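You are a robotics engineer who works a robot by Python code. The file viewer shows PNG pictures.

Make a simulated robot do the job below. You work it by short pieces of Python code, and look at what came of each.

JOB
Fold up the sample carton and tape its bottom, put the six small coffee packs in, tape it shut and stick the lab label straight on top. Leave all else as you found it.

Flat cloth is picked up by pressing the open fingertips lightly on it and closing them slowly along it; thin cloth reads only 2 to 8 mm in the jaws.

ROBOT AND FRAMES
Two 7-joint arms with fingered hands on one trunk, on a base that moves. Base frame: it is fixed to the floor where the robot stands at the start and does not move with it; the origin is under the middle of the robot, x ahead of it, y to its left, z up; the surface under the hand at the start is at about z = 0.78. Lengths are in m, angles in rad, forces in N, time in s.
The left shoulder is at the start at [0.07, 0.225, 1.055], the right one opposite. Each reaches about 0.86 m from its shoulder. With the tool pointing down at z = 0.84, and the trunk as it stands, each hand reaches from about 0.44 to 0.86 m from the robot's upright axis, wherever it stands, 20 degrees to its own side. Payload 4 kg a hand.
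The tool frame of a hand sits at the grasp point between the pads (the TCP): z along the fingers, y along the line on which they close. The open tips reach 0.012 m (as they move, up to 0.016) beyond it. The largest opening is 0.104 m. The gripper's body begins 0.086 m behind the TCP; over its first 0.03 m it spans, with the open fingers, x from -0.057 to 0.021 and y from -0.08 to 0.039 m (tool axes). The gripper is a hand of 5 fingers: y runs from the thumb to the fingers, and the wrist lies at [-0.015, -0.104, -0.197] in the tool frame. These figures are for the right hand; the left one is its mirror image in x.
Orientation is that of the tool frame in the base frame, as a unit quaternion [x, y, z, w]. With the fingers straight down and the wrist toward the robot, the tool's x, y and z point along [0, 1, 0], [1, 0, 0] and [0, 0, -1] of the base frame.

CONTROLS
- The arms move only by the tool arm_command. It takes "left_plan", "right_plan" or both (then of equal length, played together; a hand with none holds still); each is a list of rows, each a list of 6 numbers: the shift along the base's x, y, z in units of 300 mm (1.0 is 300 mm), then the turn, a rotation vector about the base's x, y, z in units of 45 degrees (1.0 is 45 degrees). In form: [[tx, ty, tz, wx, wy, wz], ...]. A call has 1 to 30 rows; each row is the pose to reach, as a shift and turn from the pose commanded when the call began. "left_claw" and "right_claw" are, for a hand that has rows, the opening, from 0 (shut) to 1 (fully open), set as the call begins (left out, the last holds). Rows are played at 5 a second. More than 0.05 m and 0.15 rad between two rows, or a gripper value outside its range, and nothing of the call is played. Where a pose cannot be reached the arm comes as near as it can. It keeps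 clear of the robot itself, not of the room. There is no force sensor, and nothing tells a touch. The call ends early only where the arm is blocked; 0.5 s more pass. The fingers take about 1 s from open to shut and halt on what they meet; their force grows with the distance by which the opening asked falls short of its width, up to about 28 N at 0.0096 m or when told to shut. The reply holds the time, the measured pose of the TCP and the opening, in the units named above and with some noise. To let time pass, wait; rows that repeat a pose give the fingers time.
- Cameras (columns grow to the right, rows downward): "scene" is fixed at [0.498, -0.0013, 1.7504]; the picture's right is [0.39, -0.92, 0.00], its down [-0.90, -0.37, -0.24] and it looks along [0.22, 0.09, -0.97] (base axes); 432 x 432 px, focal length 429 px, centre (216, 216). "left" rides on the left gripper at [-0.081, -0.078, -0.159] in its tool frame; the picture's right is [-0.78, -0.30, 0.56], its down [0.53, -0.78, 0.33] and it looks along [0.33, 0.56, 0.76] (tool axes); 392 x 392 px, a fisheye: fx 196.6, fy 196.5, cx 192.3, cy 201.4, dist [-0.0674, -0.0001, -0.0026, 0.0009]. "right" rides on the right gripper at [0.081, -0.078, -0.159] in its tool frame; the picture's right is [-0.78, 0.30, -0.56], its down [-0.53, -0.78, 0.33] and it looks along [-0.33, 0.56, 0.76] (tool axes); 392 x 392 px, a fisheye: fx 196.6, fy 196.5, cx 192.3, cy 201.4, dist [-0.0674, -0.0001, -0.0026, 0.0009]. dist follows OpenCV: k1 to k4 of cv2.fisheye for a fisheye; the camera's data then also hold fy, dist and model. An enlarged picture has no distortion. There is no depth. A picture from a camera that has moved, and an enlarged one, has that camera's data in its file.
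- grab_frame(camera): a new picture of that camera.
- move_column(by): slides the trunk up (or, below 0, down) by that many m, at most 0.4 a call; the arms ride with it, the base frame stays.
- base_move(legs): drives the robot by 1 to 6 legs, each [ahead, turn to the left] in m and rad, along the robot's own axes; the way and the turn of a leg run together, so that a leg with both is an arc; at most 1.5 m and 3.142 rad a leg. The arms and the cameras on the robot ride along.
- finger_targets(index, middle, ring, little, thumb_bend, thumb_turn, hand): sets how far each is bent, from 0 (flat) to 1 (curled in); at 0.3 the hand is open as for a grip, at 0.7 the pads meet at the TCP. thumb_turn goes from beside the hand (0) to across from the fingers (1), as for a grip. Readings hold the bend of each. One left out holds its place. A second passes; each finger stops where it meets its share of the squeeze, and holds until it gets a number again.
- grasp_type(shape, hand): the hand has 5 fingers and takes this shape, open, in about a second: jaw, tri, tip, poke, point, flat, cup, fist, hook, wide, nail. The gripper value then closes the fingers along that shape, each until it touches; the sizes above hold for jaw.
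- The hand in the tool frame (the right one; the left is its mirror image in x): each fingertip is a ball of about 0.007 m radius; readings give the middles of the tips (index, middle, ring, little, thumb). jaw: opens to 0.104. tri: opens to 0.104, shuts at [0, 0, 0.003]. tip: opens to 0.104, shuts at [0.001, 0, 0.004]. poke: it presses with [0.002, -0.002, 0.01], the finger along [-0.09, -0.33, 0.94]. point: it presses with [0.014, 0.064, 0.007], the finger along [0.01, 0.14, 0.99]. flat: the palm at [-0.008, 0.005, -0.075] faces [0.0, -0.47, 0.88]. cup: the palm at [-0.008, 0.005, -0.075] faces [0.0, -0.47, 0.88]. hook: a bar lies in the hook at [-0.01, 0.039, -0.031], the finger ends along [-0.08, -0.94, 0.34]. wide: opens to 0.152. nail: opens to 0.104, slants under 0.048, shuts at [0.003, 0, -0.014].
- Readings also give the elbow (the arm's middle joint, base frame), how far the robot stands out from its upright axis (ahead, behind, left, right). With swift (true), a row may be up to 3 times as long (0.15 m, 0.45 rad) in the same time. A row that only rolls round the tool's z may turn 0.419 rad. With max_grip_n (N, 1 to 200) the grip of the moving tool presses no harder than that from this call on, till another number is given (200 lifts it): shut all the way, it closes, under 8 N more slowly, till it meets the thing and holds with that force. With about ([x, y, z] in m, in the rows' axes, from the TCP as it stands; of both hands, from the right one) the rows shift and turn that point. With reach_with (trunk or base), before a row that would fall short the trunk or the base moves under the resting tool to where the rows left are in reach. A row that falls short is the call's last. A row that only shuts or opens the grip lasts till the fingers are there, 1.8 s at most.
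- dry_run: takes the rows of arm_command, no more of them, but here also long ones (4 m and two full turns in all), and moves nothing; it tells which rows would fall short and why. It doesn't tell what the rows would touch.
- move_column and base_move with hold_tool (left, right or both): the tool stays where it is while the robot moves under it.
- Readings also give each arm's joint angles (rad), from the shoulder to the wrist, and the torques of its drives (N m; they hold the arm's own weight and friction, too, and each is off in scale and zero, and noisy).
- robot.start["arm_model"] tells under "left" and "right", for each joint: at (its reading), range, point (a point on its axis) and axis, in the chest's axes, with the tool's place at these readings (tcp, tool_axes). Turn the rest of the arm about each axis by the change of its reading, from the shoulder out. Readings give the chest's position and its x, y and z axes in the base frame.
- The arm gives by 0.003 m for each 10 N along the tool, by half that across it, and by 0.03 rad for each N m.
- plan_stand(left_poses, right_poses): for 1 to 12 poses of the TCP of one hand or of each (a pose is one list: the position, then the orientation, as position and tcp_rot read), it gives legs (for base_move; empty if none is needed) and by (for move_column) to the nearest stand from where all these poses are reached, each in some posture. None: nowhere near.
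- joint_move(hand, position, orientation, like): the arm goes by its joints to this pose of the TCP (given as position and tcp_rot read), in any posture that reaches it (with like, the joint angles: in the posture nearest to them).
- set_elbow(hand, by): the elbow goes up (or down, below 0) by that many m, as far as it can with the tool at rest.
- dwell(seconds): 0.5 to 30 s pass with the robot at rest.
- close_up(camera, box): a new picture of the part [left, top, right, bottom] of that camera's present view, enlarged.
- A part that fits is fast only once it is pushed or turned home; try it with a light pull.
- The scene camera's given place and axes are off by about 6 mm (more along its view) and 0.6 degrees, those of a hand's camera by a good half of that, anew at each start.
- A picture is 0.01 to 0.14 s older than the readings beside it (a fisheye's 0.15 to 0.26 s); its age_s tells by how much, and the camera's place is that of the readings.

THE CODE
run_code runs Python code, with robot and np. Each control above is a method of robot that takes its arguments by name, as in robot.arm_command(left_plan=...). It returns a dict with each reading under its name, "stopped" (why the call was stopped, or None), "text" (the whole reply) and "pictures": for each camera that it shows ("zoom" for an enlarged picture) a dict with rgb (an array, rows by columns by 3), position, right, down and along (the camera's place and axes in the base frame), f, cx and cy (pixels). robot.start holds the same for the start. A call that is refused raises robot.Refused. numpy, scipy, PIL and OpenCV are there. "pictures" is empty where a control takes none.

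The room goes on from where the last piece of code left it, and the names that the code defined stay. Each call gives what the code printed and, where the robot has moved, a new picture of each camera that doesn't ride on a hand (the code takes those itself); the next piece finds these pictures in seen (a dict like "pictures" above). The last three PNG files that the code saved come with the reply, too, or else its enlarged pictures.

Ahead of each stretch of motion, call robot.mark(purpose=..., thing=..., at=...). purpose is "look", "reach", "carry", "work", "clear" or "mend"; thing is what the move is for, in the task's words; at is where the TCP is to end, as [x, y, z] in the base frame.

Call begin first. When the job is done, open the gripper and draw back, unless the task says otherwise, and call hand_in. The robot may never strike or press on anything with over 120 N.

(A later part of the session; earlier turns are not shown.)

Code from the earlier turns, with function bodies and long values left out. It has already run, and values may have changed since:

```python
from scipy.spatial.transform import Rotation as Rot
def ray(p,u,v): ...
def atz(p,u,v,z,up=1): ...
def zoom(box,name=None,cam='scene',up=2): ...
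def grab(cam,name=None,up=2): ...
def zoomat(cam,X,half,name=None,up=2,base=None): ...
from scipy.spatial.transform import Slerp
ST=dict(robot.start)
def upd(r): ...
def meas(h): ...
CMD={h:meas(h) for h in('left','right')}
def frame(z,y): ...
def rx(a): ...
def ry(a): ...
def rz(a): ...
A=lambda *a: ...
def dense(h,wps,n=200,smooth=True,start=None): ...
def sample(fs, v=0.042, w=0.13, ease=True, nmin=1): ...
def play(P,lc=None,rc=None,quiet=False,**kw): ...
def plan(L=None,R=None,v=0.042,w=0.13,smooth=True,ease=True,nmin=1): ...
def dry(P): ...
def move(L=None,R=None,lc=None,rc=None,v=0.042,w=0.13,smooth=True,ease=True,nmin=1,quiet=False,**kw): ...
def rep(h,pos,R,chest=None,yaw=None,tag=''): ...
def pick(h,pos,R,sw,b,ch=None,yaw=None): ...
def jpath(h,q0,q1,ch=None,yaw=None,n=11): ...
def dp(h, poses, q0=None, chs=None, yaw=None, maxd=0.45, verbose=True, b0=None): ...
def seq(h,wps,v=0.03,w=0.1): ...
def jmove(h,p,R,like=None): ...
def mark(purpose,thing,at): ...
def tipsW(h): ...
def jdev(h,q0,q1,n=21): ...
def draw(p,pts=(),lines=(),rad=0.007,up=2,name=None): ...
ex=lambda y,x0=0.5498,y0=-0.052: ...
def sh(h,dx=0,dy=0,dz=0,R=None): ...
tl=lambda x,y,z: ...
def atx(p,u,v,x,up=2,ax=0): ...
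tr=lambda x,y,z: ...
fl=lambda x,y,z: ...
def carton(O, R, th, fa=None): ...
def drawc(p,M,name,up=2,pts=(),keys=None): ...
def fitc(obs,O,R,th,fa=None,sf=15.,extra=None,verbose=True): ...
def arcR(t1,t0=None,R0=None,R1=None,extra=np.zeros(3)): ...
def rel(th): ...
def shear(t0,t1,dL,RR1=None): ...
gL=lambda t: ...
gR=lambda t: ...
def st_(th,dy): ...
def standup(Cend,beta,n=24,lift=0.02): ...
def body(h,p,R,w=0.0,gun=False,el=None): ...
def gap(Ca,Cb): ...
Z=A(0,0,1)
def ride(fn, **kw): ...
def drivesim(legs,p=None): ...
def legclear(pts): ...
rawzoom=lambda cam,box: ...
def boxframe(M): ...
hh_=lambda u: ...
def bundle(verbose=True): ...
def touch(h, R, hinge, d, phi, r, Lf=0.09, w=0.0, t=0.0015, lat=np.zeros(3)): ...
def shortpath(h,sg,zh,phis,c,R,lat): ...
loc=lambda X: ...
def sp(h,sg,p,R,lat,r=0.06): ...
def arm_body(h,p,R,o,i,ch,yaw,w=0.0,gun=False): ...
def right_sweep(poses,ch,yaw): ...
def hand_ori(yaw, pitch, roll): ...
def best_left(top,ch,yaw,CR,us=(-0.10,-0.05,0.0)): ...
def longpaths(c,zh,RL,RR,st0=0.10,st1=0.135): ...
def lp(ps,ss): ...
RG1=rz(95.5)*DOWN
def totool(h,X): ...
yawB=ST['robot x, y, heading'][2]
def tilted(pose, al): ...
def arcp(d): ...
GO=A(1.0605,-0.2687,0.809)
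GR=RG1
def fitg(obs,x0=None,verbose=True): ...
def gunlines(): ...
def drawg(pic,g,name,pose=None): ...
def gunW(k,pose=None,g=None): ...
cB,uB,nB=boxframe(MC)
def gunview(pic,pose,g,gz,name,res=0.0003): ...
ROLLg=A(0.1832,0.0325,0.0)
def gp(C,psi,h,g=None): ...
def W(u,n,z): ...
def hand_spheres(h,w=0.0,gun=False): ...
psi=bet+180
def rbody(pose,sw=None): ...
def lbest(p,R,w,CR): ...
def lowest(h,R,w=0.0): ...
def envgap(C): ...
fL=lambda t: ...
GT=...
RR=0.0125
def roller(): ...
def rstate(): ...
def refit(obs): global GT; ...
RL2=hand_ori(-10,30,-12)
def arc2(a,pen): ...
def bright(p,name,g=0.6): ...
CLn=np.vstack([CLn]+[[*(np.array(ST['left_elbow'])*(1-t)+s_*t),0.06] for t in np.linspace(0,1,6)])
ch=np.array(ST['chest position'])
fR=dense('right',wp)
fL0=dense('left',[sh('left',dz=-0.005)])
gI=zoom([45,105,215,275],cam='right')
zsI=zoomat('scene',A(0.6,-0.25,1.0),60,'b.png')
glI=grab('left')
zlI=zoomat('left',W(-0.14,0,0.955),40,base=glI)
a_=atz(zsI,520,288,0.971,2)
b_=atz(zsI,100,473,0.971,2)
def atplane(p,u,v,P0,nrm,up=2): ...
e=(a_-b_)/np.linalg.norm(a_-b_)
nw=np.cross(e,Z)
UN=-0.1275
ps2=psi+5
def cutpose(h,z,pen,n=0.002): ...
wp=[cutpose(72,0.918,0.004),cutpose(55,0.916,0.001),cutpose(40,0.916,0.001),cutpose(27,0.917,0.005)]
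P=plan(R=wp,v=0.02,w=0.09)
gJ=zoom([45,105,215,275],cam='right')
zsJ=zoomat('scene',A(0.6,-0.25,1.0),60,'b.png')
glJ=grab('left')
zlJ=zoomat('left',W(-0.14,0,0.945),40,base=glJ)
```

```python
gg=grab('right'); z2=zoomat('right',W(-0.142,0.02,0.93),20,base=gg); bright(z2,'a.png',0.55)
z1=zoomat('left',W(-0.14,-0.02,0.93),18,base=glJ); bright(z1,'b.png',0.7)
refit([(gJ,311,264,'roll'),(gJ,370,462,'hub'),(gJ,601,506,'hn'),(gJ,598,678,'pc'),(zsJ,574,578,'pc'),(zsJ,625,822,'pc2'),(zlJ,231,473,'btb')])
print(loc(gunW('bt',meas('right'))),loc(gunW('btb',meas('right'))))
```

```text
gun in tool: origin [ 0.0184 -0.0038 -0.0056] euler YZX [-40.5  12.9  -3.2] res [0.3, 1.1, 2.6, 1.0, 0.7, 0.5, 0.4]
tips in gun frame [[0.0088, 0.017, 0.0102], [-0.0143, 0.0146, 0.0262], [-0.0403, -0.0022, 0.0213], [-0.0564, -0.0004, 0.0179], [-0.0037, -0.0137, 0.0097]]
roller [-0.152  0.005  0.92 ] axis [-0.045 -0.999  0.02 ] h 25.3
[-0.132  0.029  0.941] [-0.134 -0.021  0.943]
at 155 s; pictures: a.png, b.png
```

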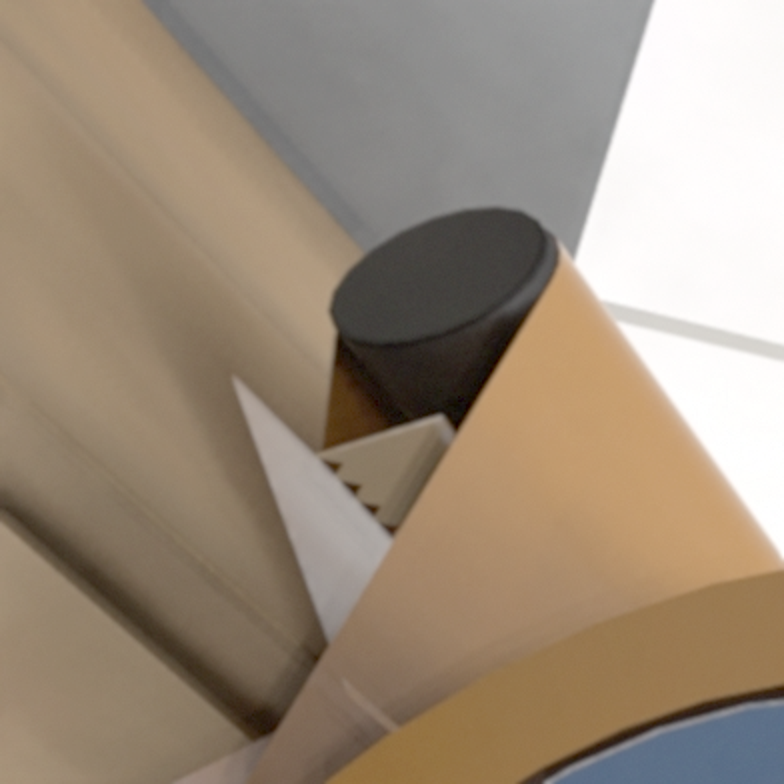

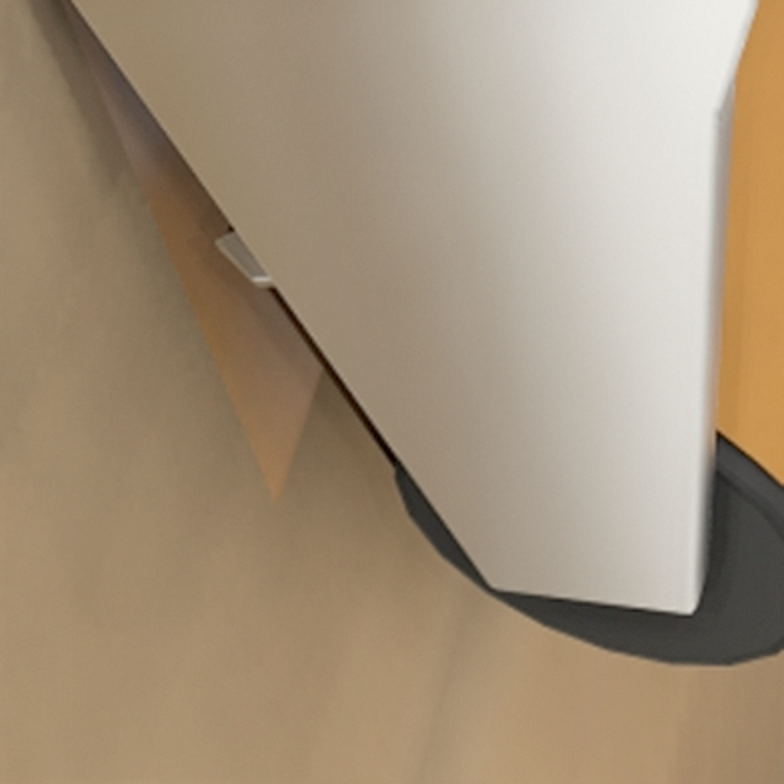

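```python
zsK=zoomat('scene',A(0.71,-0.15,0.97),110)
obs=[(zsK,177,248,2,'BL',1),(zsK,517,114,2,'TL',0),(zsK,755,622,2,'TL',1),(zsK,142,342,2,'BLf',2)]
Pa=atz(zsK,177,248,0.972,2); Pb=atz(zsK,517,114,0.972,2); Pc=atz(zsK,755,622,0.972,2)
cB=(Pa+Pc)/2*A(1,1,0); uB=(Pb-Pc)*A(1,1,0); print(np.linalg.norm(uB),np.linalg.norm(Pb-Pa)); uB/=np.linalg.norm(uB); nB=np.cross(uB,Z); bet=np.degrees(np.arctan2(nB[1],nB[0])); print(cB,bet,loc(Pa),loc(Pb),loc(Pc))
SH=A(0.02,0.015,0)
def gunsph(sh_=SH):
    G=[[x,0,0,0.016] for x in np.linspace(0.01,-0.105,7)]
    for a in np.linspace(0,2*np.pi,13)[:-1]:
        for z in(-0.012,0.012): G.append([0.0777+0.038*np.cos(a),-0.0274+0.038*np.sin(a),z,0.019])
    G+=[[0.183,0.0325,z,0.0135] for z in np.linspace(-0.015,0.015,4)]+[[0.168,0.011,z,0.007] for z in np.linspace(-0.02,0.02,4)]+[[0.145,-0.02,-0.015,0.012]]
    G=np.array(G); G[:,:3]=GO+sh_+GR.apply(G[:,:3]); return G
GS=gunsph()
def tablegap(C):
    P_=C[:,:3]; xe=0.5585+0.04*(P_[:,1]-0.02); q=np.stack([np.clip(P_[:,0],xe,1.25),np.clip(P_[:,1],-0.39,1.0),np.clip(P_[:,2],0.74,0.782)],1)
    return float((np.linalg.norm(P_-q,axis=1)-C[:,3]).min())
def flipaxis(s,d,sg,c0=None,c1=None):
    # height of the clamp axis at turn angle s (0..180), d: depth of the axis under the taped face
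    a=np.radians(s); pts=np.array([[x,z] for x in(-0.134,0.134) for z in(d,d-0.193)])
    zz=pts[:,1]*np.cos(a)+pts[:,0]*np.sin(a); return 0.782-zz.min()
def flipR(phi0,pit,sg,d=0.07,n=13):
    out=[]
    for s in np.linspace(0,180,n):
        z=flipaxis(s,d,sg)+0.025*np.sin(np.radians(s))**0.5 if 0<s<180 else flipaxis(s,d,sg)
        R0=frame(-nB,uB)*rz(phi0)*rx(-pit); R=Rot.from_rotvec(nB*np.radians(sg*s))*R0
        ct=A(-0.0105,0.007,0.003)
        out.append((W(0,0.0915+0.007,z)-R.apply(ct),R))
    return out
R0=frame(-nB,uB)*rx(28); print(R0.inv().apply(-nB))
res=[]
for dzc in (0,-0.1):
 for pit in (-28,):
  for sg in (1,-1):
    for phi in range(0,360,15):
        PP=flipR(phi,pit,sg); tg=min(tablegap(body('right',*q)) for q in PP); gg_=min(gap(body('right',*q),GS) for q in (PP[0],PP[1],PP[-2],PP[-1]))
        if tg<0.0 or gg_<0.0: continue
        b,out=dp('right',PP,chs=ch+A(0,0,dzc),yaw=yawB,verbose=False,maxd=0.6)
        print(dzc,pit,sg,phi,'tab %.3f gun %.3f m %.2f'%(tg,gg_,b),None if out is None else (round(out[0][0]),out[0][1].round(1).tolist(),round(out[-1][0]),out[-1][1].round(1).tolist()))
```

```text
0.2591642191957792 0.18061115861073107
[ 0.7066 -0.1415  0.    ] -46.690784176466096 [ 0.127 -0.09   0.972] [0.133 0.09  0.972] [-0.127  0.09   0.972]
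[0.     0.4695 0.8829]
0 -28 1 60 tab 0.005 gun 0.019 m 0.47 (12, [0.2, 0.2, 0.1, 1.5, 1.5, -1.0, 1.3], 8, [0.2, 0.1, 0.2, 1.3, 1.8, -1.2, -2.2])
0 -28 1 75 tab 0.024 gun 0.019 m 0.46 (12, [0.2, 0.2, 0.1, 1.5, 1.5, -1.1, 1.5], 8, [0.2, 0.1, 0.2, 1.3, 1.9, -1.2, -2.0])
0 -28 1 90 tab 0.023 gun 0.018 m 0.46 (12, [0.2, 0.2, 0.1, 1.5, 1.5, -1.1, 1.8], 8, [0.2, 0.1, 0.2, 1.3, 1.9, -1.2, -1.7])
0 -28 1 105 tab 0.022 gun 0.015 m 0.46 (116, [1.2, 0.9, -2.0, 1.5, -2.2, -0.6, 0.6], 100, [0.8, 0.8, -1.6, 1.3, -2.4, -0.9, -2.5])
0 -28 -1 60 tab 0.005 gun 0.019 m 0.79 (56, [0.3, 0.7, -0.5, 1.5, -0.9, 0.5, -2.1], 72, [0.4, 0.7, -0.9, 1.3, -0.1, 0.8, 0.3])
0 -28 -1 75 tab 0.024 gun 0.019 m 0.79 (56, [0.3, 0.7, -0.5, 1.5, -1.0, 0.5, -1.8], 72, [0.4, 0.7, -0.9, 1.3, -0.0, 0.8, 0.5])
0 -28 -1 90 tab 0.023 gun 0.018 m 0.80 (56, [0.3, 0.7, -0.5, 1.5, -1.0, 0.6, -1.5], 68, [0.4, 0.7, -0.8, 1.3, -0.1, 0.8, 0.8])
0 -28 -1 105 tab 0.022 gun 0.015 m 0.81 (64, [0.3, 0.8, -0.7, 1.5, -0.8, 0.6, -1.4], 72, [0.4, 0.7, -0.9, 1.3, 0.1, 0.7, 1.0])
-0.1 -28 1 60 tab 0.005 gun 0.019 m 0.47 (4, [0.2, 0.1, 0.2, 1.8, 1.3, -1.2, 1.6], 8, [0.2, 0.2, 0.2, 1.6, 1.7, -1.2, -1.9])
-0.1 -28 1 75 tab 0.024 gun 0.019 m 0.47 (4, [0.2, 0.1, 0.2, 1.8, 1.3, -1.2, 1.8], 8, [0.2, 0.2, 0.2, 1.6, 1.7, -1.1, -1.6])
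-0.1 -28 1 90 tab 0.023 gun 0.018 m 0.48 (4, [0.2, 0.1, 0.2, 1.8, 1.3, -1.3, 2.1], 8, [0.2, 0.2, 0.2, 1.6, 1.7, -1.1, -1.4])
-0.1 -28 1 105 tab 0.022 gun 0.015 m 0.49 (8, [0.2, 0.2, 0.2, 1.8, 1.4, -1.3, 2.4], 8, [0.2, 0.2, 0.2, 1.6, 1.7, -1.1, -1.1])
-0.1 -28 -1 60 tab 0.005 gun 0.019 m 0.63 (56, [0.3, 0.8, -0.4, 1.8, -1.3, 0.5, -1.6], 64, [0.4, 0.8, -0.6, 1.6, -0.3, 0.6, 0.7])
-0.1 -28 -1 75 tab 0.024 gun 0.019 m 0.63 (64, [0.4, 0.9, -0.6, 1.8, -1.1, 0.4, -1.4], 72, [0.5, 0.9, -0.8, 1.6, -0.0, 0.6, 0.7])
-0.1 -28 -1 90 tab 0.023 gun 0.018 m 0.64 (64, [0.4, 0.9, -0.6, 1.8, -1.1, 0.5, -1.2], 72, [0.5, 0.9, -0.8, 1.6, 0.0, 0.6, 0.9])
-0.1 -28 -1 105 tab 0.022 gun 0.015 m 0.64 (68, [0.5, 0.9, -0.7, 1.8, -0.9, 0.5, -1.0], 72, [0.5, 0.9, -0.8, 1.6, 0.1, 0.5, 1.2])
at 155 s; pictures: 455_zoom.png
```

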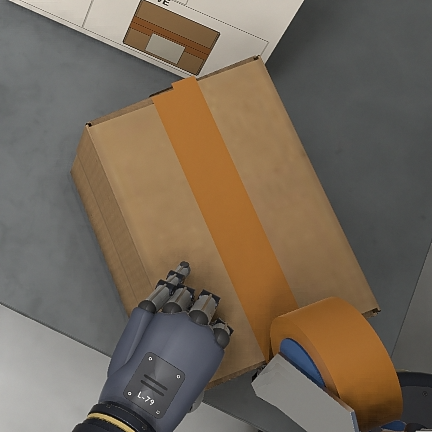

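```python
def fromgun(C,Rg,pt=ROLLg,g=None):
    g=g or GT; R=Rg*g[1].inv(); return np.array(C)-R.apply(g[0]+g[1].apply(pt)),R
def gunR(psi,h):
    z=A(np.cos(np.radians(psi)),np.sin(np.radians(psi)),0); m=A(-z[1],z[0],0); hh=np.radians(h); return frame(z,m*np.cos(hh)-Z*np.sin(hh))
def gunpath(wps):
    # wps: (roller centre, gun orientation); interpolates the roller, returns f(t) of TCP poses
    st=(gunW(ROLLg),CMD['right'][1]*GT[1]); f=dense('right',wps,start=st); g=GT
    return lambda t: fromgun(*f(t),g=g)
HG=A(0.193,0.032,0.027)
def tiltpose(tau,sh_,dz=0.0):
    Hw=GO+sh_+GR.apply(HG); Hw[2]=0.782+dz; Rg=GR*ry(-tau); return Hw+Rg.apply(ROLLg-HG),Rg
T1=tiltpose(41,SH,0.004); print(T1[0],fromgun(*T1)[0],fromgun(*T1)[1].apply([0,0,1]))
wps=[(W(-0.172,0.03,0.945),gunR(128,22)),(W(-0.15,0.14,0.955),gunR(98,12)),(A(0.81,-0.31,0.915),gunR(50,0)*ry(18)),tiltpose(44,SH+A(-0.005,-0.01,0),0.04),T1]
fR=gunpath(wps)
RLP=Rot.from_rotvec(nB*np.radians(-12))*frame(nB,uB)*rx(-24); print('wrist dir',RLP.apply([0.015,-0.104,-0.197])@np.array([uB,nB,Z]).T)
THL=A(0,-0.0195,0.003); DAX=0.068
def lpiv(gap_,z,u=0.0): return (W(u,-0.0915-0.007-gap_,z)-RLP.apply(THL),RLP)
for z in (0.907,1.0,0.85): rep('left',*lpiv(0,z),tag=str(z))
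wl=[(W(-0.085,-0.075,1.005),RL2),(W(-0.06,-0.13,0.995),Slerp([0,1],Rot.concatenate([RL2,RLP]))(0.45)),lpiv(0.035,0.925,-0.005),lpiv(0.025,0.907)]
fL0=dense('left',wl); P=sample({'left':lambda t:fL0(np.clip((t-0.05)/0.75,0,1)),'right':fR},0.04,0.11)
for ql,qr in zip(P['left'],P['right']):
    Cr=body('right',*qr,0.02,True); Cl=body('left',*ql,0.025); print(gunW(ROLLg,qr).round(3),envgap(Cr),'| L',envgap(Cl)[1],round(tablegap(Cl),3),'LR',round(gap(Cl,Cr),3))
dry(P);
```

```text
[ 0.875  -0.2408  0.8128] [ 1.033  -0.2532  0.9266] [ 0.0337 -0.1848 -0.9822]
wrist dir [-0.1744 -0.1377  0.0217]
0.907 left out of reach 0.648
1.0 l D0.61  | q6- sw -40..140(156) best 48 m0.67 [ 1.   0.3 -0.8  0.7  2.2 -0.9  0.2] | q6+ sw -20..140(116) best 128 m0.30 [ 1.5  0.3 -2.3  0.7  0.8  0.8  2.7]
0.85 left out of reach 0.675
[ 0.599 -0.265  0.935] (0.326, 0.01, 0.14) | L -0.011 0.174 LR 0.041
[ 0.605 -0.29   0.947] (0.335, 0.019, 0.152) | L -0.0 0.193 LR 0.072
[ 0.619 -0.308  0.95 ] (0.329, 0.019, 0.155) | L 0.008 0.201 LR 0.111
[ 0.639 -0.324  0.953] (0.317, 0.014, 0.158) | L 0.008 0.2 LR 0.148
[ 0.661 -0.337  0.954] (0.301, 0.007, 0.159) | L 0.011 0.199 LR 0.178
[ 0.682 -0.345  0.955] (0.286, 0.015, 0.16) | L 0.015 0.198 LR 0.202
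[ 0.698 -0.346  0.955] (0.272, 0.025, 0.16) | L 0.019 0.197 LR 0.22
[ 0.714 -0.345  0.954] (0.258, 0.036, 0.158) | L 0.022 0.196 LR 0.236
[ 0.729 -0.342  0.951] (0.244, 0.045, 0.155) | L 0.026 0.192 LR 0.251
[ 0.744 -0.339  0.947] (0.23, 0.054, 0.15) | L 0.029 0.186 LR 0.265
[ 0.758 -0.334  0.942] (0.218, 0.062, 0.145) | L 0.032 0.179 LR 0.278
[ 0.771 -0.329  0.936] (0.207, 0.069, 0.139) | L 0.035 0.172 LR 0.291
[ 0.784 -0.324  0.93 ] (0.198, 0.075, 0.132) | L 0.037 0.164 LR 0.3
[ 0.795 -0.318  0.924] (0.188, 0.08, 0.125) | L 0.04 0.154 LR 0.309
[ 0.806 -0.312  0.918] (0.175, 0.085, 0.118) | L 0.041 0.144 LR 0.315
[ 0.815 -0.307  0.912] (0.163, 0.089, 0.112) | L 0.042 0.133 LR 0.319
[ 0.823 -0.301  0.907] (0.138, 0.091, 0.105) | L 0.041 0.12 LR 0.319
[ 0.831 -0.295  0.901] (0.114, 0.091, 0.099) | L 0.038 0.105 LR 0.315
[ 0.838 -0.289  0.896] (0.092, 0.09, 0.093) | L 0.034 0.087 LR 0.308
[ 0.844 -0.282  0.89 ] (0.073, 0.088, 0.086) | L 0.022 0.062 LR 0.294
[ 0.851 -0.274  0.882] (0.059, 0.086, 0.077) | L 0.021 0.062 LR 0.292
[ 0.857 -0.267  0.873] (0.041, 0.084, 0.067) | L 0.021 0.062 LR 0.29
[ 0.863 -0.259  0.861] (0.034, 0.081, 0.055) | L 0.021 0.062 LR 0.289
[ 0.869 -0.25   0.846] (0.041, 0.079, 0.039) | L 0.021 0.062 LR 0.29
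[ 0.873 -0.244  0.824] (0.039, 0.077, 0.016) | L 0.021 0.062 LR 0.293
[ 0.875 -0.241  0.813] (0.036, 0.076, 0.005) | L 0.021 0.062 LR 0.296
26 rows: left hand would fall short: row 15, 16, 17, 18, 19, 20, 21, 22, 23, 24, 25, 26 (row 15: the arm is stretched; short by 0.004 m and 0.017 rad; the last pose is in reach with the trunk moved by -0.05 m; with reach_with the robot looks for a place from which the rows are in reach)
left fingertips at the last pose, as now bent (base frame): [[0.634, -0.031, 0.91], [0.629, -0.035, 0.893], [0.624, -0.035, 0.877], [0.624, 0.001, 0.856], [0.626, -0.035, 0.904]]
right fingertips at the last pose, as now bent (base frame): [[1.015, -0.244, 0.921], [1.043, -0.243, 0.924], [1.061, -0.259, 0.945], [1.071, -0.256, 0.958], [1.027, -0.273, 0.929]]
at 155 s; pictures: scene
```

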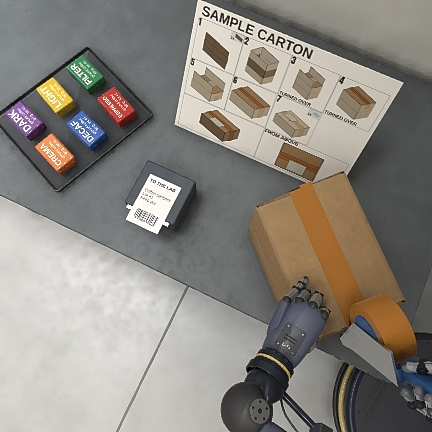

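```python
DZC=-0.15
for z in (0.907,1.02,0.85): rep('left',*lpiv(0,z),chest=ch+A(0,0,DZC),tag=str(z))
for phi in (75,90):
    dp('right',flipR(phi,-28,1),chs=ch+A(0,0,DZC),yaw=yawB,maxd=0.6,b0=0)
wps=[(W(-0.178,0.03,0.95),gunR(128,22)),(W(-0.172,0.14,0.965),gunR(98,12)),(A(0.81,-0.315,0.92),gunR(50,0)*ry(18)),tiltpose(44,SH+A(-0.005,-0.012,0),0.04),T1]
fR=gunpath(wps)
wl=[(W(-0.085,-0.072,1.01),RL2),(W(-0.05,-0.11,1.045),Slerp([0,1],Rot.concatenate([RL2,RLP]))(0.5)),lpiv(0.03,0.907-DZC)]
fL0=dense('left',wl); P=sample({'left':lambda t:fL0(np.clip((t-0.03)/0.7,0,1)),'right':fR},0.04,0.11)
P['right']=P['right'][:-1]+[fR(0.992),fR(1.0)]; P['left']+=[P['left'][-1]]
print(min(envgap(body('right',*qr,0.02,True))[1] for qr in P['right'][1:]))
r=dry(P)
if 'every row' in r['text']:
    mark('carry','tape tool (back to its place)',P['right'][-1][0])
    play(P,lc=0.24); rstate()
    gK=zoom([45,125,215,295],'a.png',cam='right'); zsK2=zoomat('scene',A(0.93,-0.26,0.85),50,'b.png'); glK=grab('left','l.png')
```

```text
0.907 l D0.60  | q6- sw -40..140(156) best 52 m0.73 [ 1.1  0.3 -0.9  0.9  2.1 -0.8  0.4] | q6+ sw -40..140(152) best 20 m0.32 [ 0.9  0.1 -0.3  0.9 -1.6  1.1 -2.7]
1.02 l D0.58  | q6- sw -40..140(160) best 56 m0.79 [ 1.3  0.4 -0.9  1.   2.1 -0.8  0.7] | q6+ sw -40..140(156) best 24 m0.59 [ 1.1  0.2 -0.4  1.  -1.6  1.1 -2.4]
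0.85 l D0.61  | q6- sw -40..140(156) best 48 m0.67 [ 1.   0.3 -0.8  0.7  2.2 -0.9  0.2] | q6+ sw -24..140(120) best 128 m0.30 [ 1.5  0.3 -2.3  0.7  0.8  0.8  2.7]
right margin 0.49
   0 0 [ 0.31  0.08  0.26  1.85  1.22 -1.35  1.98]
   2 0 [ 0.43  0.11  0.24  1.93  1.16 -1.34  1.65]
   4 0 [ 0.44  0.12  0.24  1.93  1.17 -1.27  1.14]
   6 0 [ 0.36  0.1   0.25  1.88  1.28 -1.17  0.47]
   8 0 [ 0.39  0.11  0.25  1.88  1.35 -1.16 -0.04]
   10 0 [ 0.35  0.1   0.26  1.84  1.47 -1.18 -0.68]
   12 4 [ 0.25  0.12  0.22  1.71  1.64 -1.19 -1.45]
right margin 0.49
   0 0 [ 0.31  0.09  0.26  1.85  1.24 -1.39  2.23]
   2 0 [ 0.43  0.11  0.24  1.93  1.17 -1.38  1.91]
   4 0 [ 0.44  0.12  0.24  1.93  1.16 -1.31  1.41]
   6 0 [ 0.36  0.1   0.25  1.88  1.24 -1.19  0.75]
   8 0 [ 0.39  0.11  0.25  1.89  1.3  -1.17  0.24]
   10 0 [ 0.35  0.1   0.26  1.84  1.43 -1.16 -0.41]
   12 4 [ 0.25  0.12  0.22  1.71  1.63 -1.15 -1.19]
0.025
27 rows: every row is in reach
left fingertips at the last pose, as now bent (base frame): [[0.631, -0.028, 1.06], [0.625, -0.031, 1.043], [0.621, -0.031, 1.027], [0.621, 0.005, 1.006], [0.623, -0.031, 1.054]]
right fingertips at the last pose, as now bent (base frame): [[1.015, -0.244, 0.921], [1.043, -0.243, 0.924], [1.061, -0.259, 0.945], [1.071, -0.256, 0.958], [1.027, -0.273, 0.929]]
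left [ 0.6225 -0.0313  1.0551] err mm [-0.5 -2.2  1.6] deg [-0.2  0.2 -0. ] grip 0.024 q [1.089, 0.316, -0.757, 0.763, 2.089, -0.923, 0.321] elb [0.2847, -0.339, 1.0716]
right [ 1.0351 -0.2533  0.9285] err mm [ 2.1 -0.1  1.9] deg [0.2 0.2 0. ] grip 0.0168 q [0.902, 0.948, -0.702, 1.339, 1.262, -1.314, -0.257] elb [1.0394, -0.6215, 1.0933]
t 161.7 chest [0.5179, -0.7538, 1.2059] base [0.5171, -0.7574, 1.368] stopped None
rot err deg (u,n,z) [0.28 0.04 0.04] bend [0.62, 0.7, 0.79, 0.82, 0.62, 0.96] tips [[0.0152, 0.0139, 0.0043], [-0.0114, 0.0087, 0.0023], [-0.0252, -0.0138, -0.0147], [-0.0351, -0.0158, -0.0278], [0.0109, -0.0183, 0.0029]]
at 162 s; pictures: scene, a.png, b.png, l.png
```

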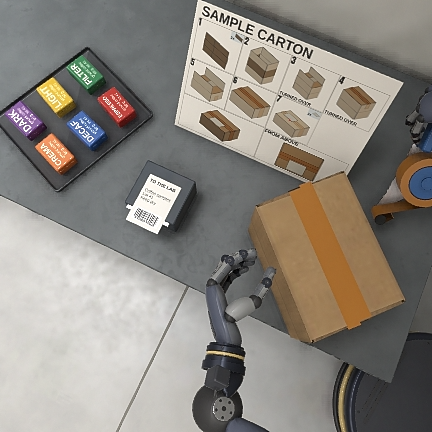

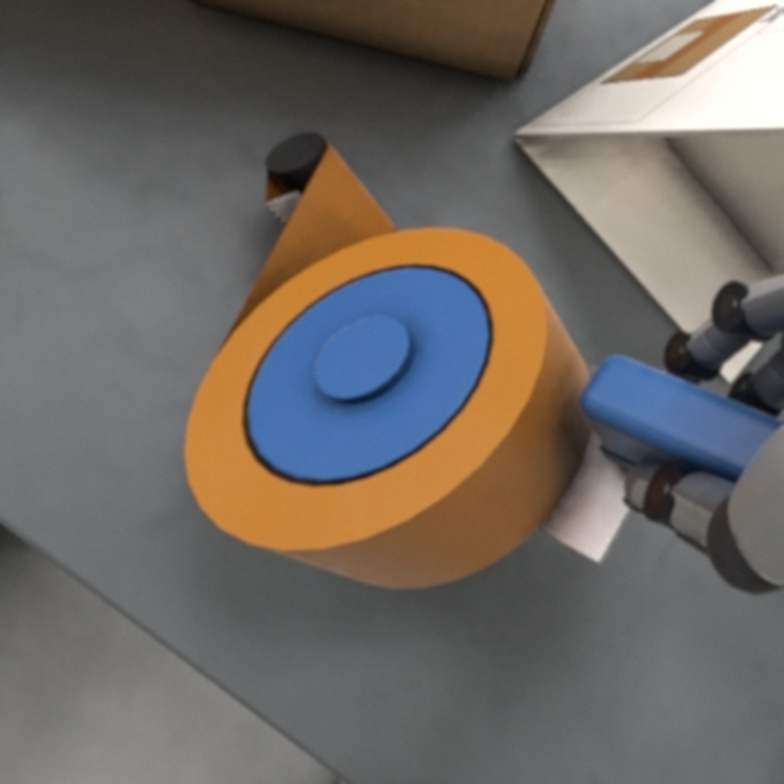

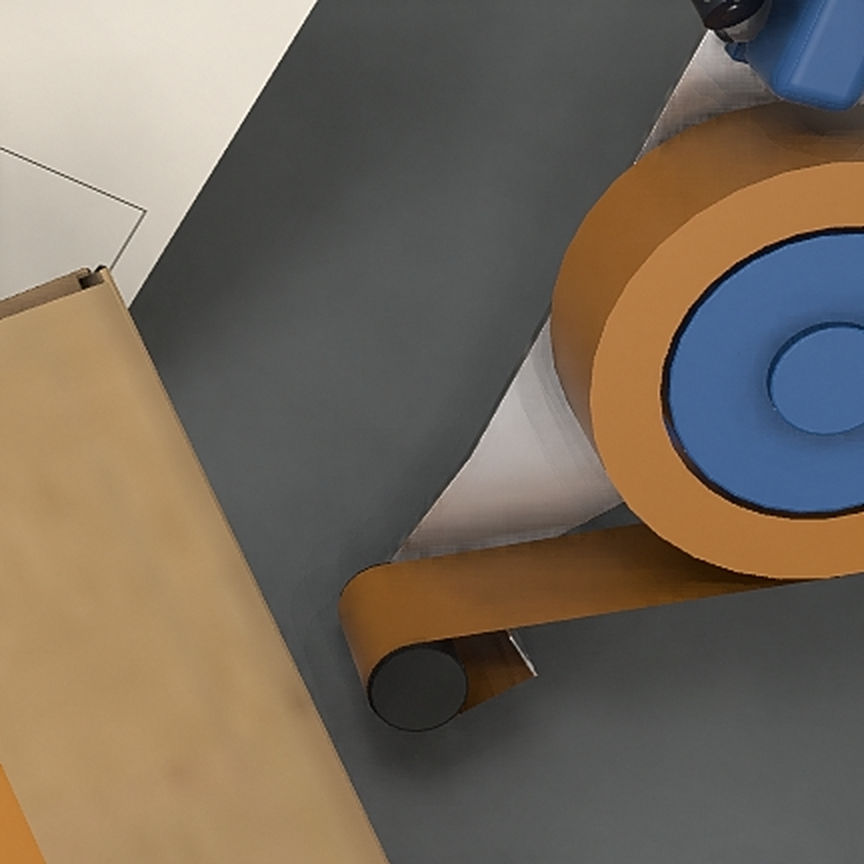

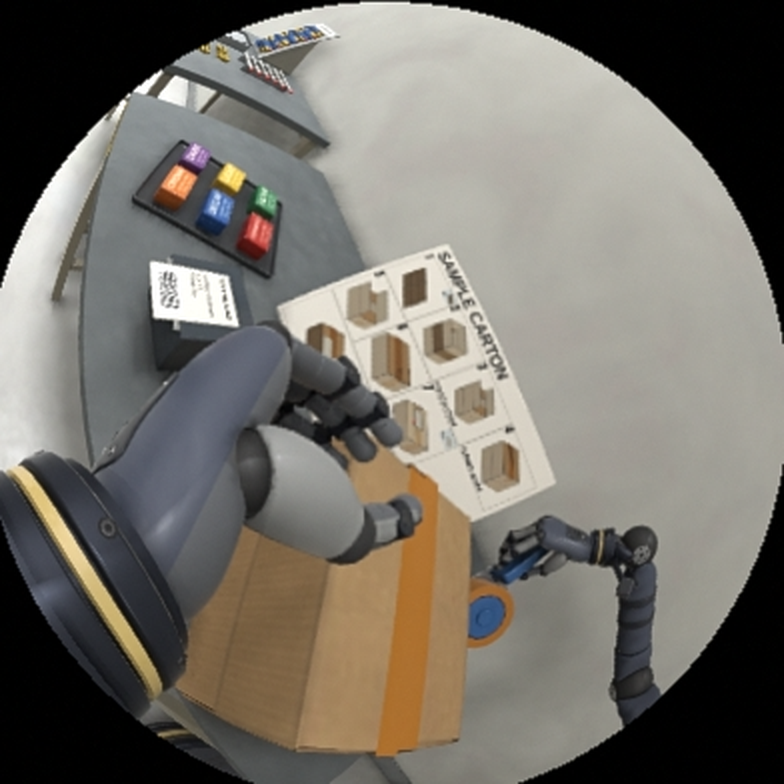

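```python
refit([(gK,297,154,'roll'),(gK,364,357,'hub'),(gK,602,382,'hn'),(gK,601,562,'pc'),(gK,266,203,'bt'),(zsK2,418,688,'roll'),(zsK2,829,380,'hub'),(zsK2,535,676,'bt')])
Hn=gunW(HG,meas('right')); print('head',Hn)
dzz=max(Hn[2]-0.782+0.001,0)
mark('carry','tape tool (lay it down)',CMD['right'][0]-Z*dzz)
move(R=[sh('right',dz=-dzz)],v=0.004,nmin=2)
r=upd(robot.finger_targets(middle=0.56,ring=0.56,little=0.56,hand='right')); rstate()
gL=zoom([45,125,215,295],'a.png',cam='right'); zsL=zoomat('scene',A(0.95,-0.26,0.85),50,'b.png'); glL=grab('left'); zlL=zoomat('left',A(1.0,-0.26,0.9),34,'c.png',base=glL)
```

```text
gun in tool: origin [ 0.0209 -0.0022 -0.0009] euler YZX [-40.3  11.2  -4.1] res [0.5, 0.9, 0.2, 2.6, 0.8, 0.7, 0.6, 0.4]
tips in gun frame [[0.0022, 0.0154, 0.0088], [-0.02, 0.0134, 0.0243], [-0.0455, -0.0042, 0.019], [-0.0616, -0.0028, 0.0155], [-0.0082, -0.0154, 0.0083]]
roller [0.049 0.19  0.811] axis [ 0.525  0.384 -0.76 ] h -43.5
head [ 0.8832 -0.2452  0.7839]
right [ 1.0339 -0.2542  0.9241] err mm [ 0.9 -1.   0.4] deg [0.2 0.2 0. ] grip 0.0168 q [0.897, 0.946, -0.702, 1.339, 1.26, -1.309, -0.257] elb [1.0409, -0.6199, 1.0914]
t 162.4 chest [0.518, -0.7537, 1.2059] base [0.5171, -0.7574, 1.368] stopped None
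rot err deg (u,n,z) [ 0.16 -0.19  0.03] bend [0.62, 0.56, 0.6, 0.66, 0.62, 0.98] tips [[0.017, 0.0135, 0.0042], [-0.0111, 0.0261, 0.0041], [-0.0249, 0.019, 0.0018], [-0.0386, 0.0145, -0.0116], [0.007, -0.0174, 0.0027]]
at 163 s; pictures: scene, a.png, b.png, c.png
```

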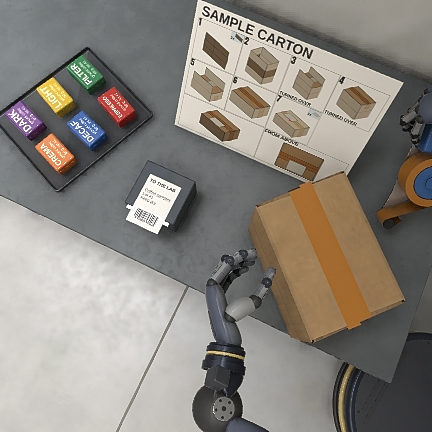

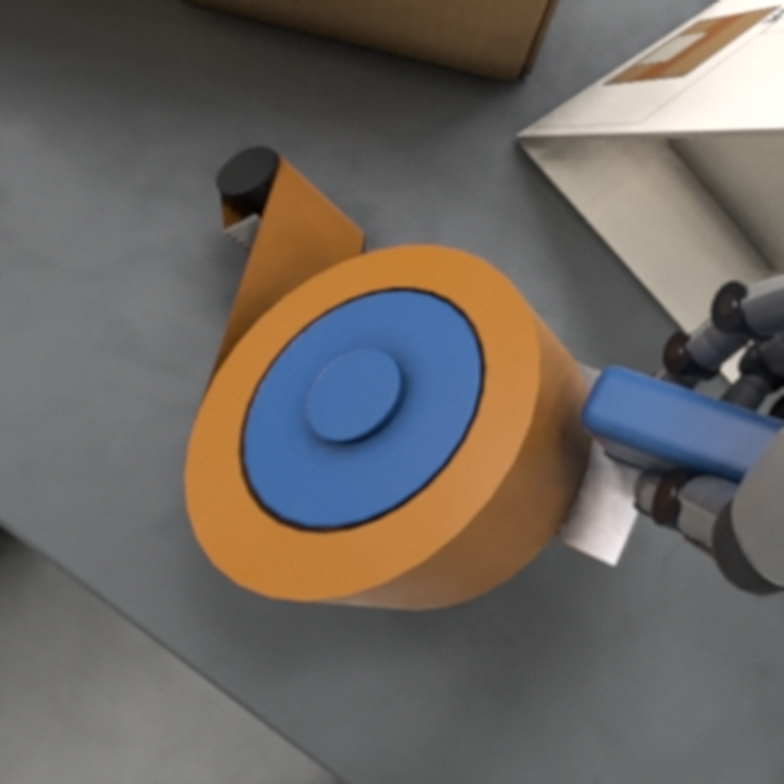

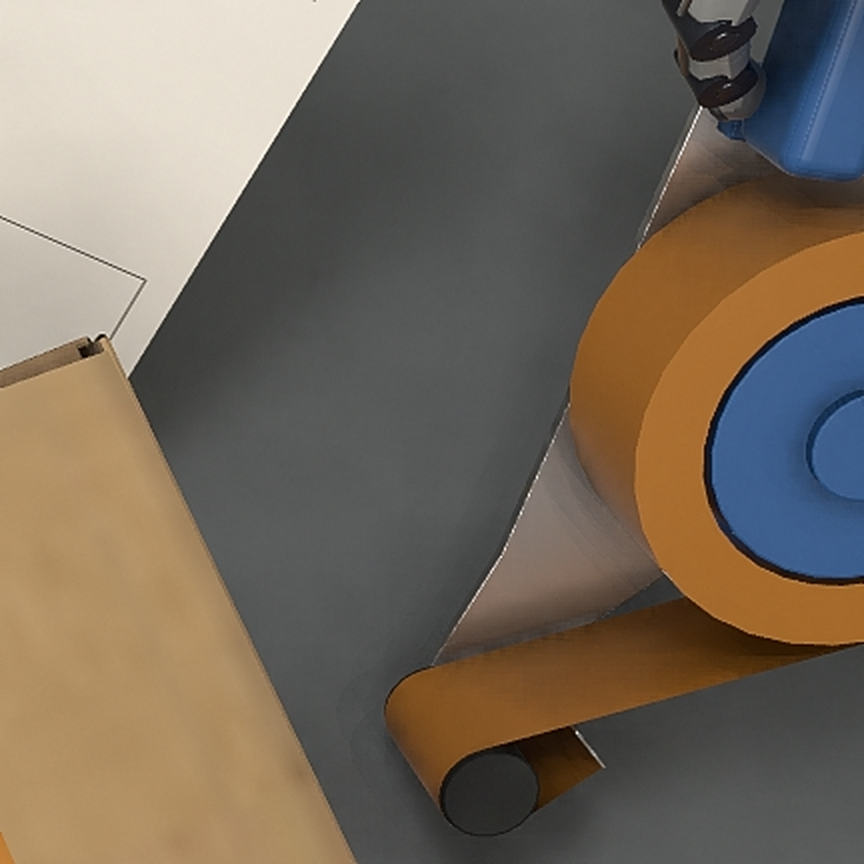

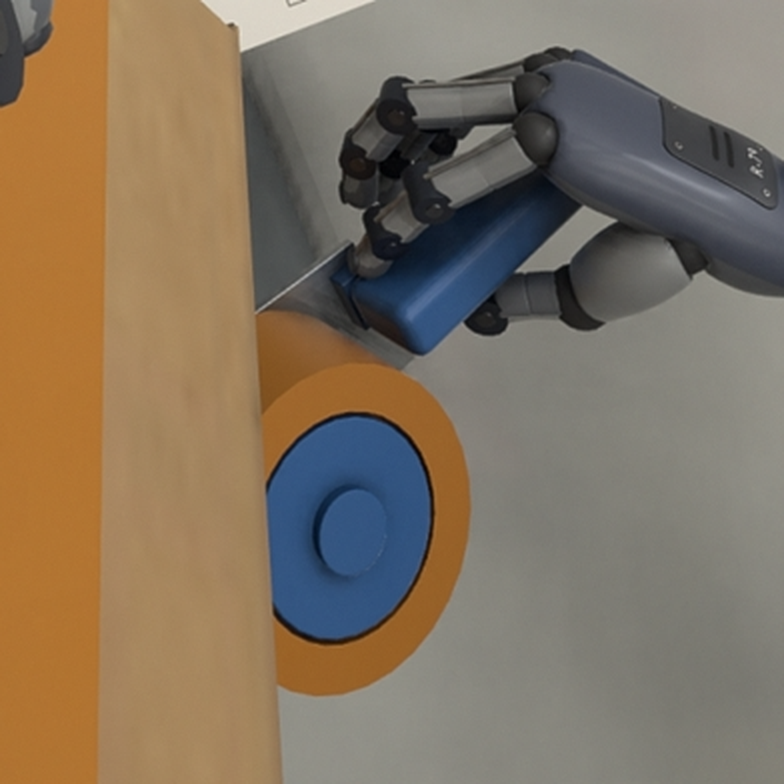

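```python
print(robot.dry_run(right_plan=[[0,0,0,0,0,0]])['text'][:400])
refit([(gL,248,171,'roll'),(gL,354,394,'hub'),(gL,603,393,'hn'),(gL,616,567,'pc'),(gL,222,231,'bt'),(zsL,490,792,'roll'),(zsL,604,768,'bt'),(zlL,352,531,'hub'),(zlL,415,338,'hn'),(zlL,349,244,'pc2')])
Rg=meas('right')[1]*GT[1]; print('gun axes',Rg.as_matrix().T.round(3),'head',gunW(HG,meas('right')))
```

```text
every row is in reach
right fingertips at the last pose, as now bent (base frame): [[1.015, -0.246, 0.918], [1.039, -0.227, 0.916], [1.054, -0.231, 0.919], [1.068, -0.229, 0.933], [1.031, -0.273, 0.925]]
gun in tool: origin [ 0.0203 -0.004  -0.0043] euler YZX [-40.1   7.3 -11.2] res [0.2, 0.7, 2.4, 2.1, 0.7, 0.7, 0.2, 0.9, 3.0, 1.9]
tips in gun frame [[0.0052, 0.015, 0.0117], [-0.0146, 0.0265, 0.0324], [-0.0275, 0.0197, 0.0383], [-0.047, 0.018, 0.0365], [-0.0073, -0.015, 0.0112]]
roller [0.036 0.199 0.814] axis [ 0.58   0.276 -0.767] h -45.9
gun axes [[-0.749 -0.169 -0.641]
 [-0.256  0.966  0.044]
 [ 0.611  0.197 -0.767]] head [ 0.8785 -0.2584  0.7865]
at 163 s; pictures: scene
```

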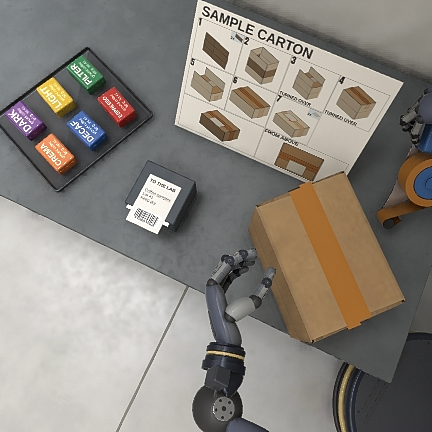

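```python
PT_=A(0.012,-0.002,0.0035); Rend=rz(8)*RG1; R0_=CMD['right'][1]; p0_=CMD['right'][0]+R0_.apply(PT_)
pe=GO+SH+GR.apply(A(-0.001,0,0.010)); sl=Slerp([0,1],Rot.concatenate([R0_,Rend]))
def layf(t):
    tau=40*(1-t); C,Rg=tiltpose(tau,SH); p=C+Rg.apply(A(-0.001,0,0.010)-ROLLg)
    C0,Rg0=tiltpose(40,SH); off=p0_-(C0+Rg0.apply(A(-0.001,0,0.010)-ROLLg)); R=sl(t)
    return p+off*(1-t)-R.apply(PT_),R
print(layf(0)[0],CMD['right'][0],layf(1)[0])
P=sample({'right':layf},0.018,0.05); dry(P)
mark('carry','tape tool (lay it down)',layf(1)[0])
play(P); rstate()
gM=grab('right','a.png'); zsM=zoomat('scene',A(0.98,-0.26,0.82),55,'b.png')
```

```text
[ 1.033  -0.2532  0.9237] [ 1.033  -0.2532  0.9237] [ 1.0927 -0.2489  0.8025]
10 rows: every row is in reach
right fingertips at the last pose, as now bent (base frame): [[1.074, -0.241, 0.799], [1.098, -0.222, 0.799], [1.114, -0.226, 0.801], [1.128, -0.226, 0.815], [1.091, -0.268, 0.8]]
right [ 1.0927 -0.2504  0.8057] err mm [ 0.  -1.5  3.2] deg [-0.1  0.2  0.2] grip 0.0171 q [0.672, 0.878, -0.586, 1.023, 1.417, -0.939, -0.695] elb [1.0251, -0.6348, 1.0459]
t 165.9 chest [0.5176, -0.7542, 1.2059] base [0.5171, -0.7574, 1.368] stopped None
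rot err deg (u,n,z) [ 0.04 -0.25  0.17] bend [0.62, 0.56, 0.58, 0.57, 0.63, 1.0] tips [[0.0176, 0.0129, 0.0043], [-0.0111, 0.0261, 0.0041], [-0.0268, 0.022, 0.002], [-0.0397, 0.0266, -0.0102], [0.0009, -0.0151, 0.0021]]
at 166 s; pictures: scene, a.png, b.png
```

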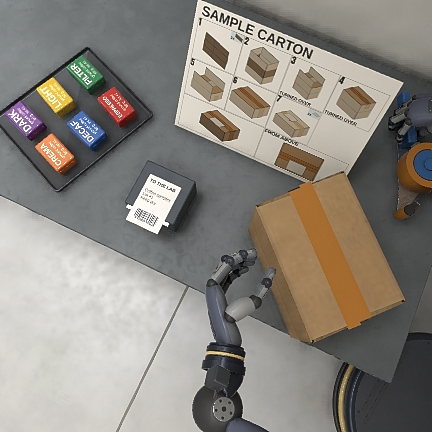

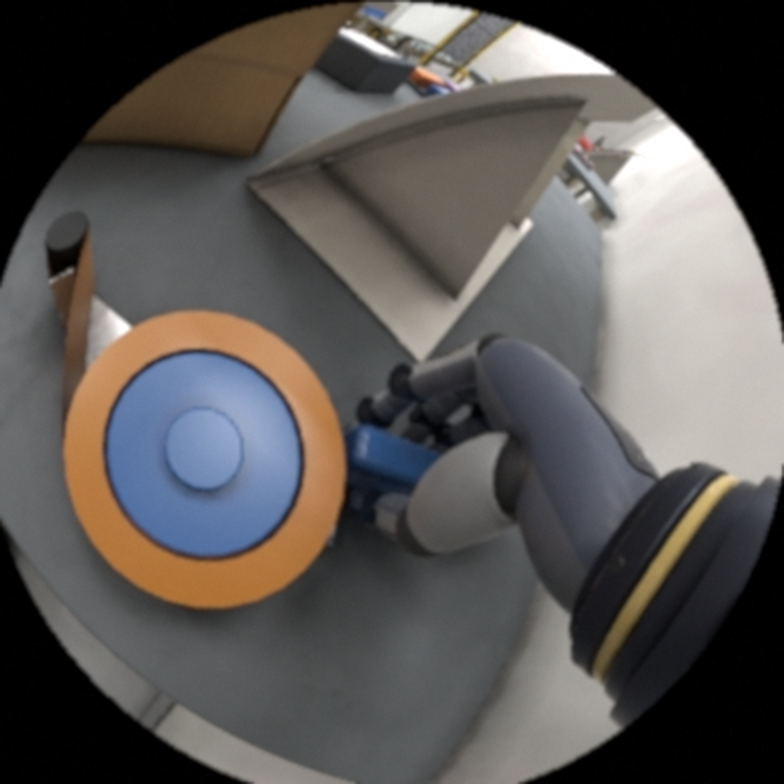

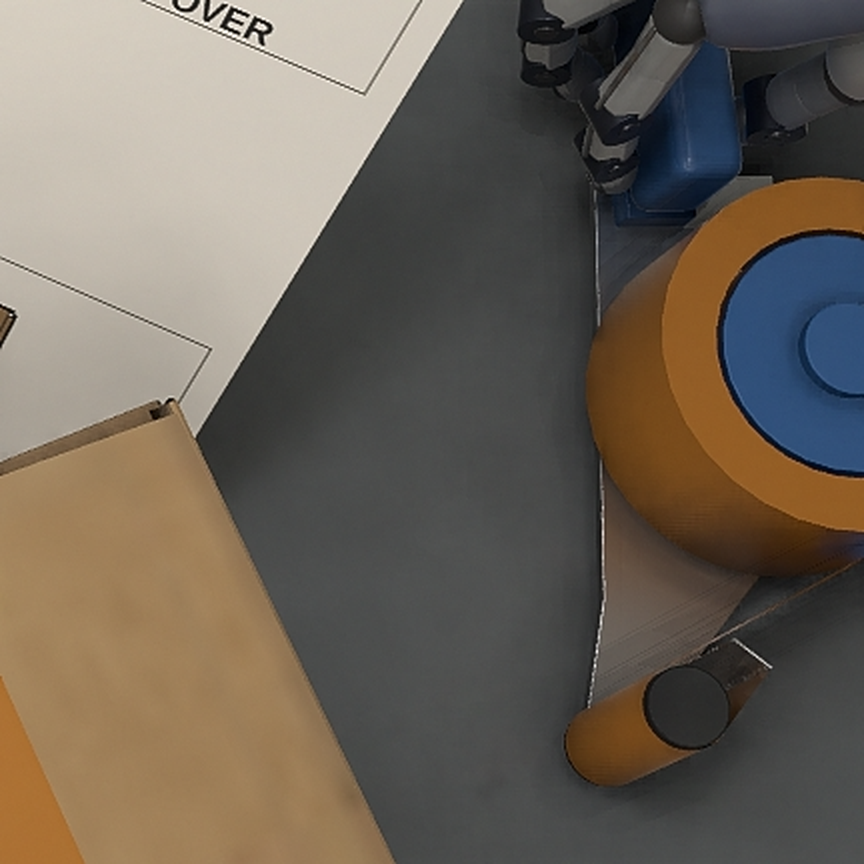

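```python
refit([(gM,68,233,'roll'),(gM,204,447,'hub'),(gM,358,445,'hn'),(gM,49,280,'bt'),(zsM,686,706,'roll'),(zsM,772,667,'bt'),(zsM,856,348,'hub'),(zsM,772,177,'pc')])
Rg=meas('right')[1]*GT[1]; print('gun axes',Rg.as_matrix().T.round(3),'roller',gunW('roll',meas('right')),'hub',gunW('hub',meas('right')),'yaw',np.degrees(np.arctan2(*(-Rg.apply([1,0,0]))[[1,0]])))
```

```text
gun in tool: origin [ 0.0109 -0.0011 -0.0063] euler YZX [ -2.  -10.5  -2.5] res [0.9, 0.4, 0.2, 2.4, 1.7, 0.7, 0.5, 0.3]
tips in gun frame [[0.0044, 0.0146, 0.011], [-0.0262, 0.0224, 0.0121], [-0.0409, 0.0155, 0.0103], [-0.0549, 0.0181, -0.0014], [-0.007, -0.0158, 0.0081]]
roller [0.034 0.249 0.808] axis [ 0.04  -0.024 -0.999] h -88.2
gun axes [[-0.912 -0.409 -0.029]
 [-0.41   0.911  0.036]
 [ 0.012  0.045 -0.999]] roller [ 0.9019 -0.3009  0.8333] hub [ 1.0225 -0.312   0.8364] yaw 24.152260794379334
at 166 s; pictures: none, as the robot has not moved
```

```python
Rn=rz(-20)*CMD['right'][1]; pn=CMD['right'][0]+CMD['right'][1].apply(PT_)-Rn.apply(PT_)+A(0,0,0.003)
mark('mend','tape tool (turn it back to its heading)',pn)
move(R=[(pn,Rn)],v=0.02,w=0.1)
CTR=A(-0.0105,0.007,0.003); PHI=85
def rflip(s,gap_,z,u=0.0):
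    R=Rot.from_rotvec(nB*np.radians(s))*frame(-nB,uB)*rz(PHI)*rx(28); return (W(u,0.0915+0.007+gap_,z)-R.apply(CTR),R)
PRE_R=rflip(0,0.03,0.907-DZC); print(PRE_R[0],np.degrees((PRE_R[1]*Rn.inv()).as_rotvec()))
sl=Slerp([0,1],Rot.concatenate([Rn,PRE_R[1]]))
wp=[(pn+Z*0.06,Rn),(A(1.02,-0.275,0.96),sl(0.15)),(A(0.90,-0.275,1.04),sl(0.6)),PRE_R]
P=plan(R=wp,v=0.045,w=0.14); GS=gunsph()
print([(envgap(body('right',*q,0.05))[:2],round(gap(body('right',*q,0.05),GS),3)) for q in P['right']]); dp('right',P['right'],q0=ST['right_joint angles']); dry(P)
gN=grab('right','a.png')
```

```text
right [ 1.0942 -0.2548  0.8071] err mm [ 0.6 -1.8  1.6] deg [ 0.2  0.1 -0.4] grip 0.0171 q [0.595, 0.946, -0.641, 1.223, 1.108, -0.801, -0.051] elb [1.0312, -0.6574, 1.0495]
t 167.4 chest [0.5172, -0.7533, 1.2089] base [0.5171, -0.7574, 1.368] stopped None
[ 0.8061 -0.2324  1.0627] [-38.8404 127.8239 -70.3268]
[((0.11, 0.219), np.float64(0.009)), ((0.094, 0.229), np.float64(0.039)), ((0.079, 0.219), np.float64(0.064)), ((0.065, 0.201), np.float64(0.088)), ((0.056, 0.188), np.float64(0.102)), ((0.054, 0.176), np.float64(0.111)), ((0.055, 0.166), np.float64(0.119)), ((0.058, 0.157), np.float64(0.126)), ((0.063, 0.15), np.float64(0.131)), ((0.069, 0.144), np.float64(0.134)), ((0.076, 0.137), np.float64(0.136)), ((0.083, 0.131), np.float64(0.139)), ((0.092, 0.124), np.float64(0.136)), ((0.101, 0.117), np.float64(0.134)), ((0.11, 0.109), np.float64(0.136)), ((0.118, 0.1), np.float64(0.139)), ((0.125, 0.09), np.float64(0.142)), ((0.132, 0.08), np.float64(0.148)), ((0.131, 0.07), np.float64(0.154)), ((0.129, 0.061), np.float64(0.155)), ((0.13, 0.052), np.float64(0.153)), ((0.132, 0.048), np.float64(0.152))]
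right margin 0.57
   0 76 [ 0.68  1.02 -0.77  1.27  1.17 -0.8   0.01]
   3 76 [ 0.86  1.16 -0.81  1.5   1.35 -1.08  0.33]
   7 76 [ 1.    1.18 -0.89  1.52  1.68 -1.19  0.73]
   10 76 [ 0.93  1.19 -0.84  1.54  1.9  -1.16  0.99]
   14 76 [ 0.66  1.19 -0.65  1.66  2.11 -0.97  1.34]
   17 76 [ 0.52  1.16 -0.61  1.78  2.22 -0.72  1.61]
   21 76 [ 0.51  1.09 -0.72  1.89  2.3  -0.37  1.86]
22 rows: every row is in reach
right fingertips at the last pose, as now bent (base frame): [[0.814, -0.213, 1.056], [0.79, -0.228, 1.042], [0.78, -0.24, 1.042], [0.776, -0.256, 1.03], [0.811, -0.237, 1.078]]
at 167 s; pictures: scene, a.png
```

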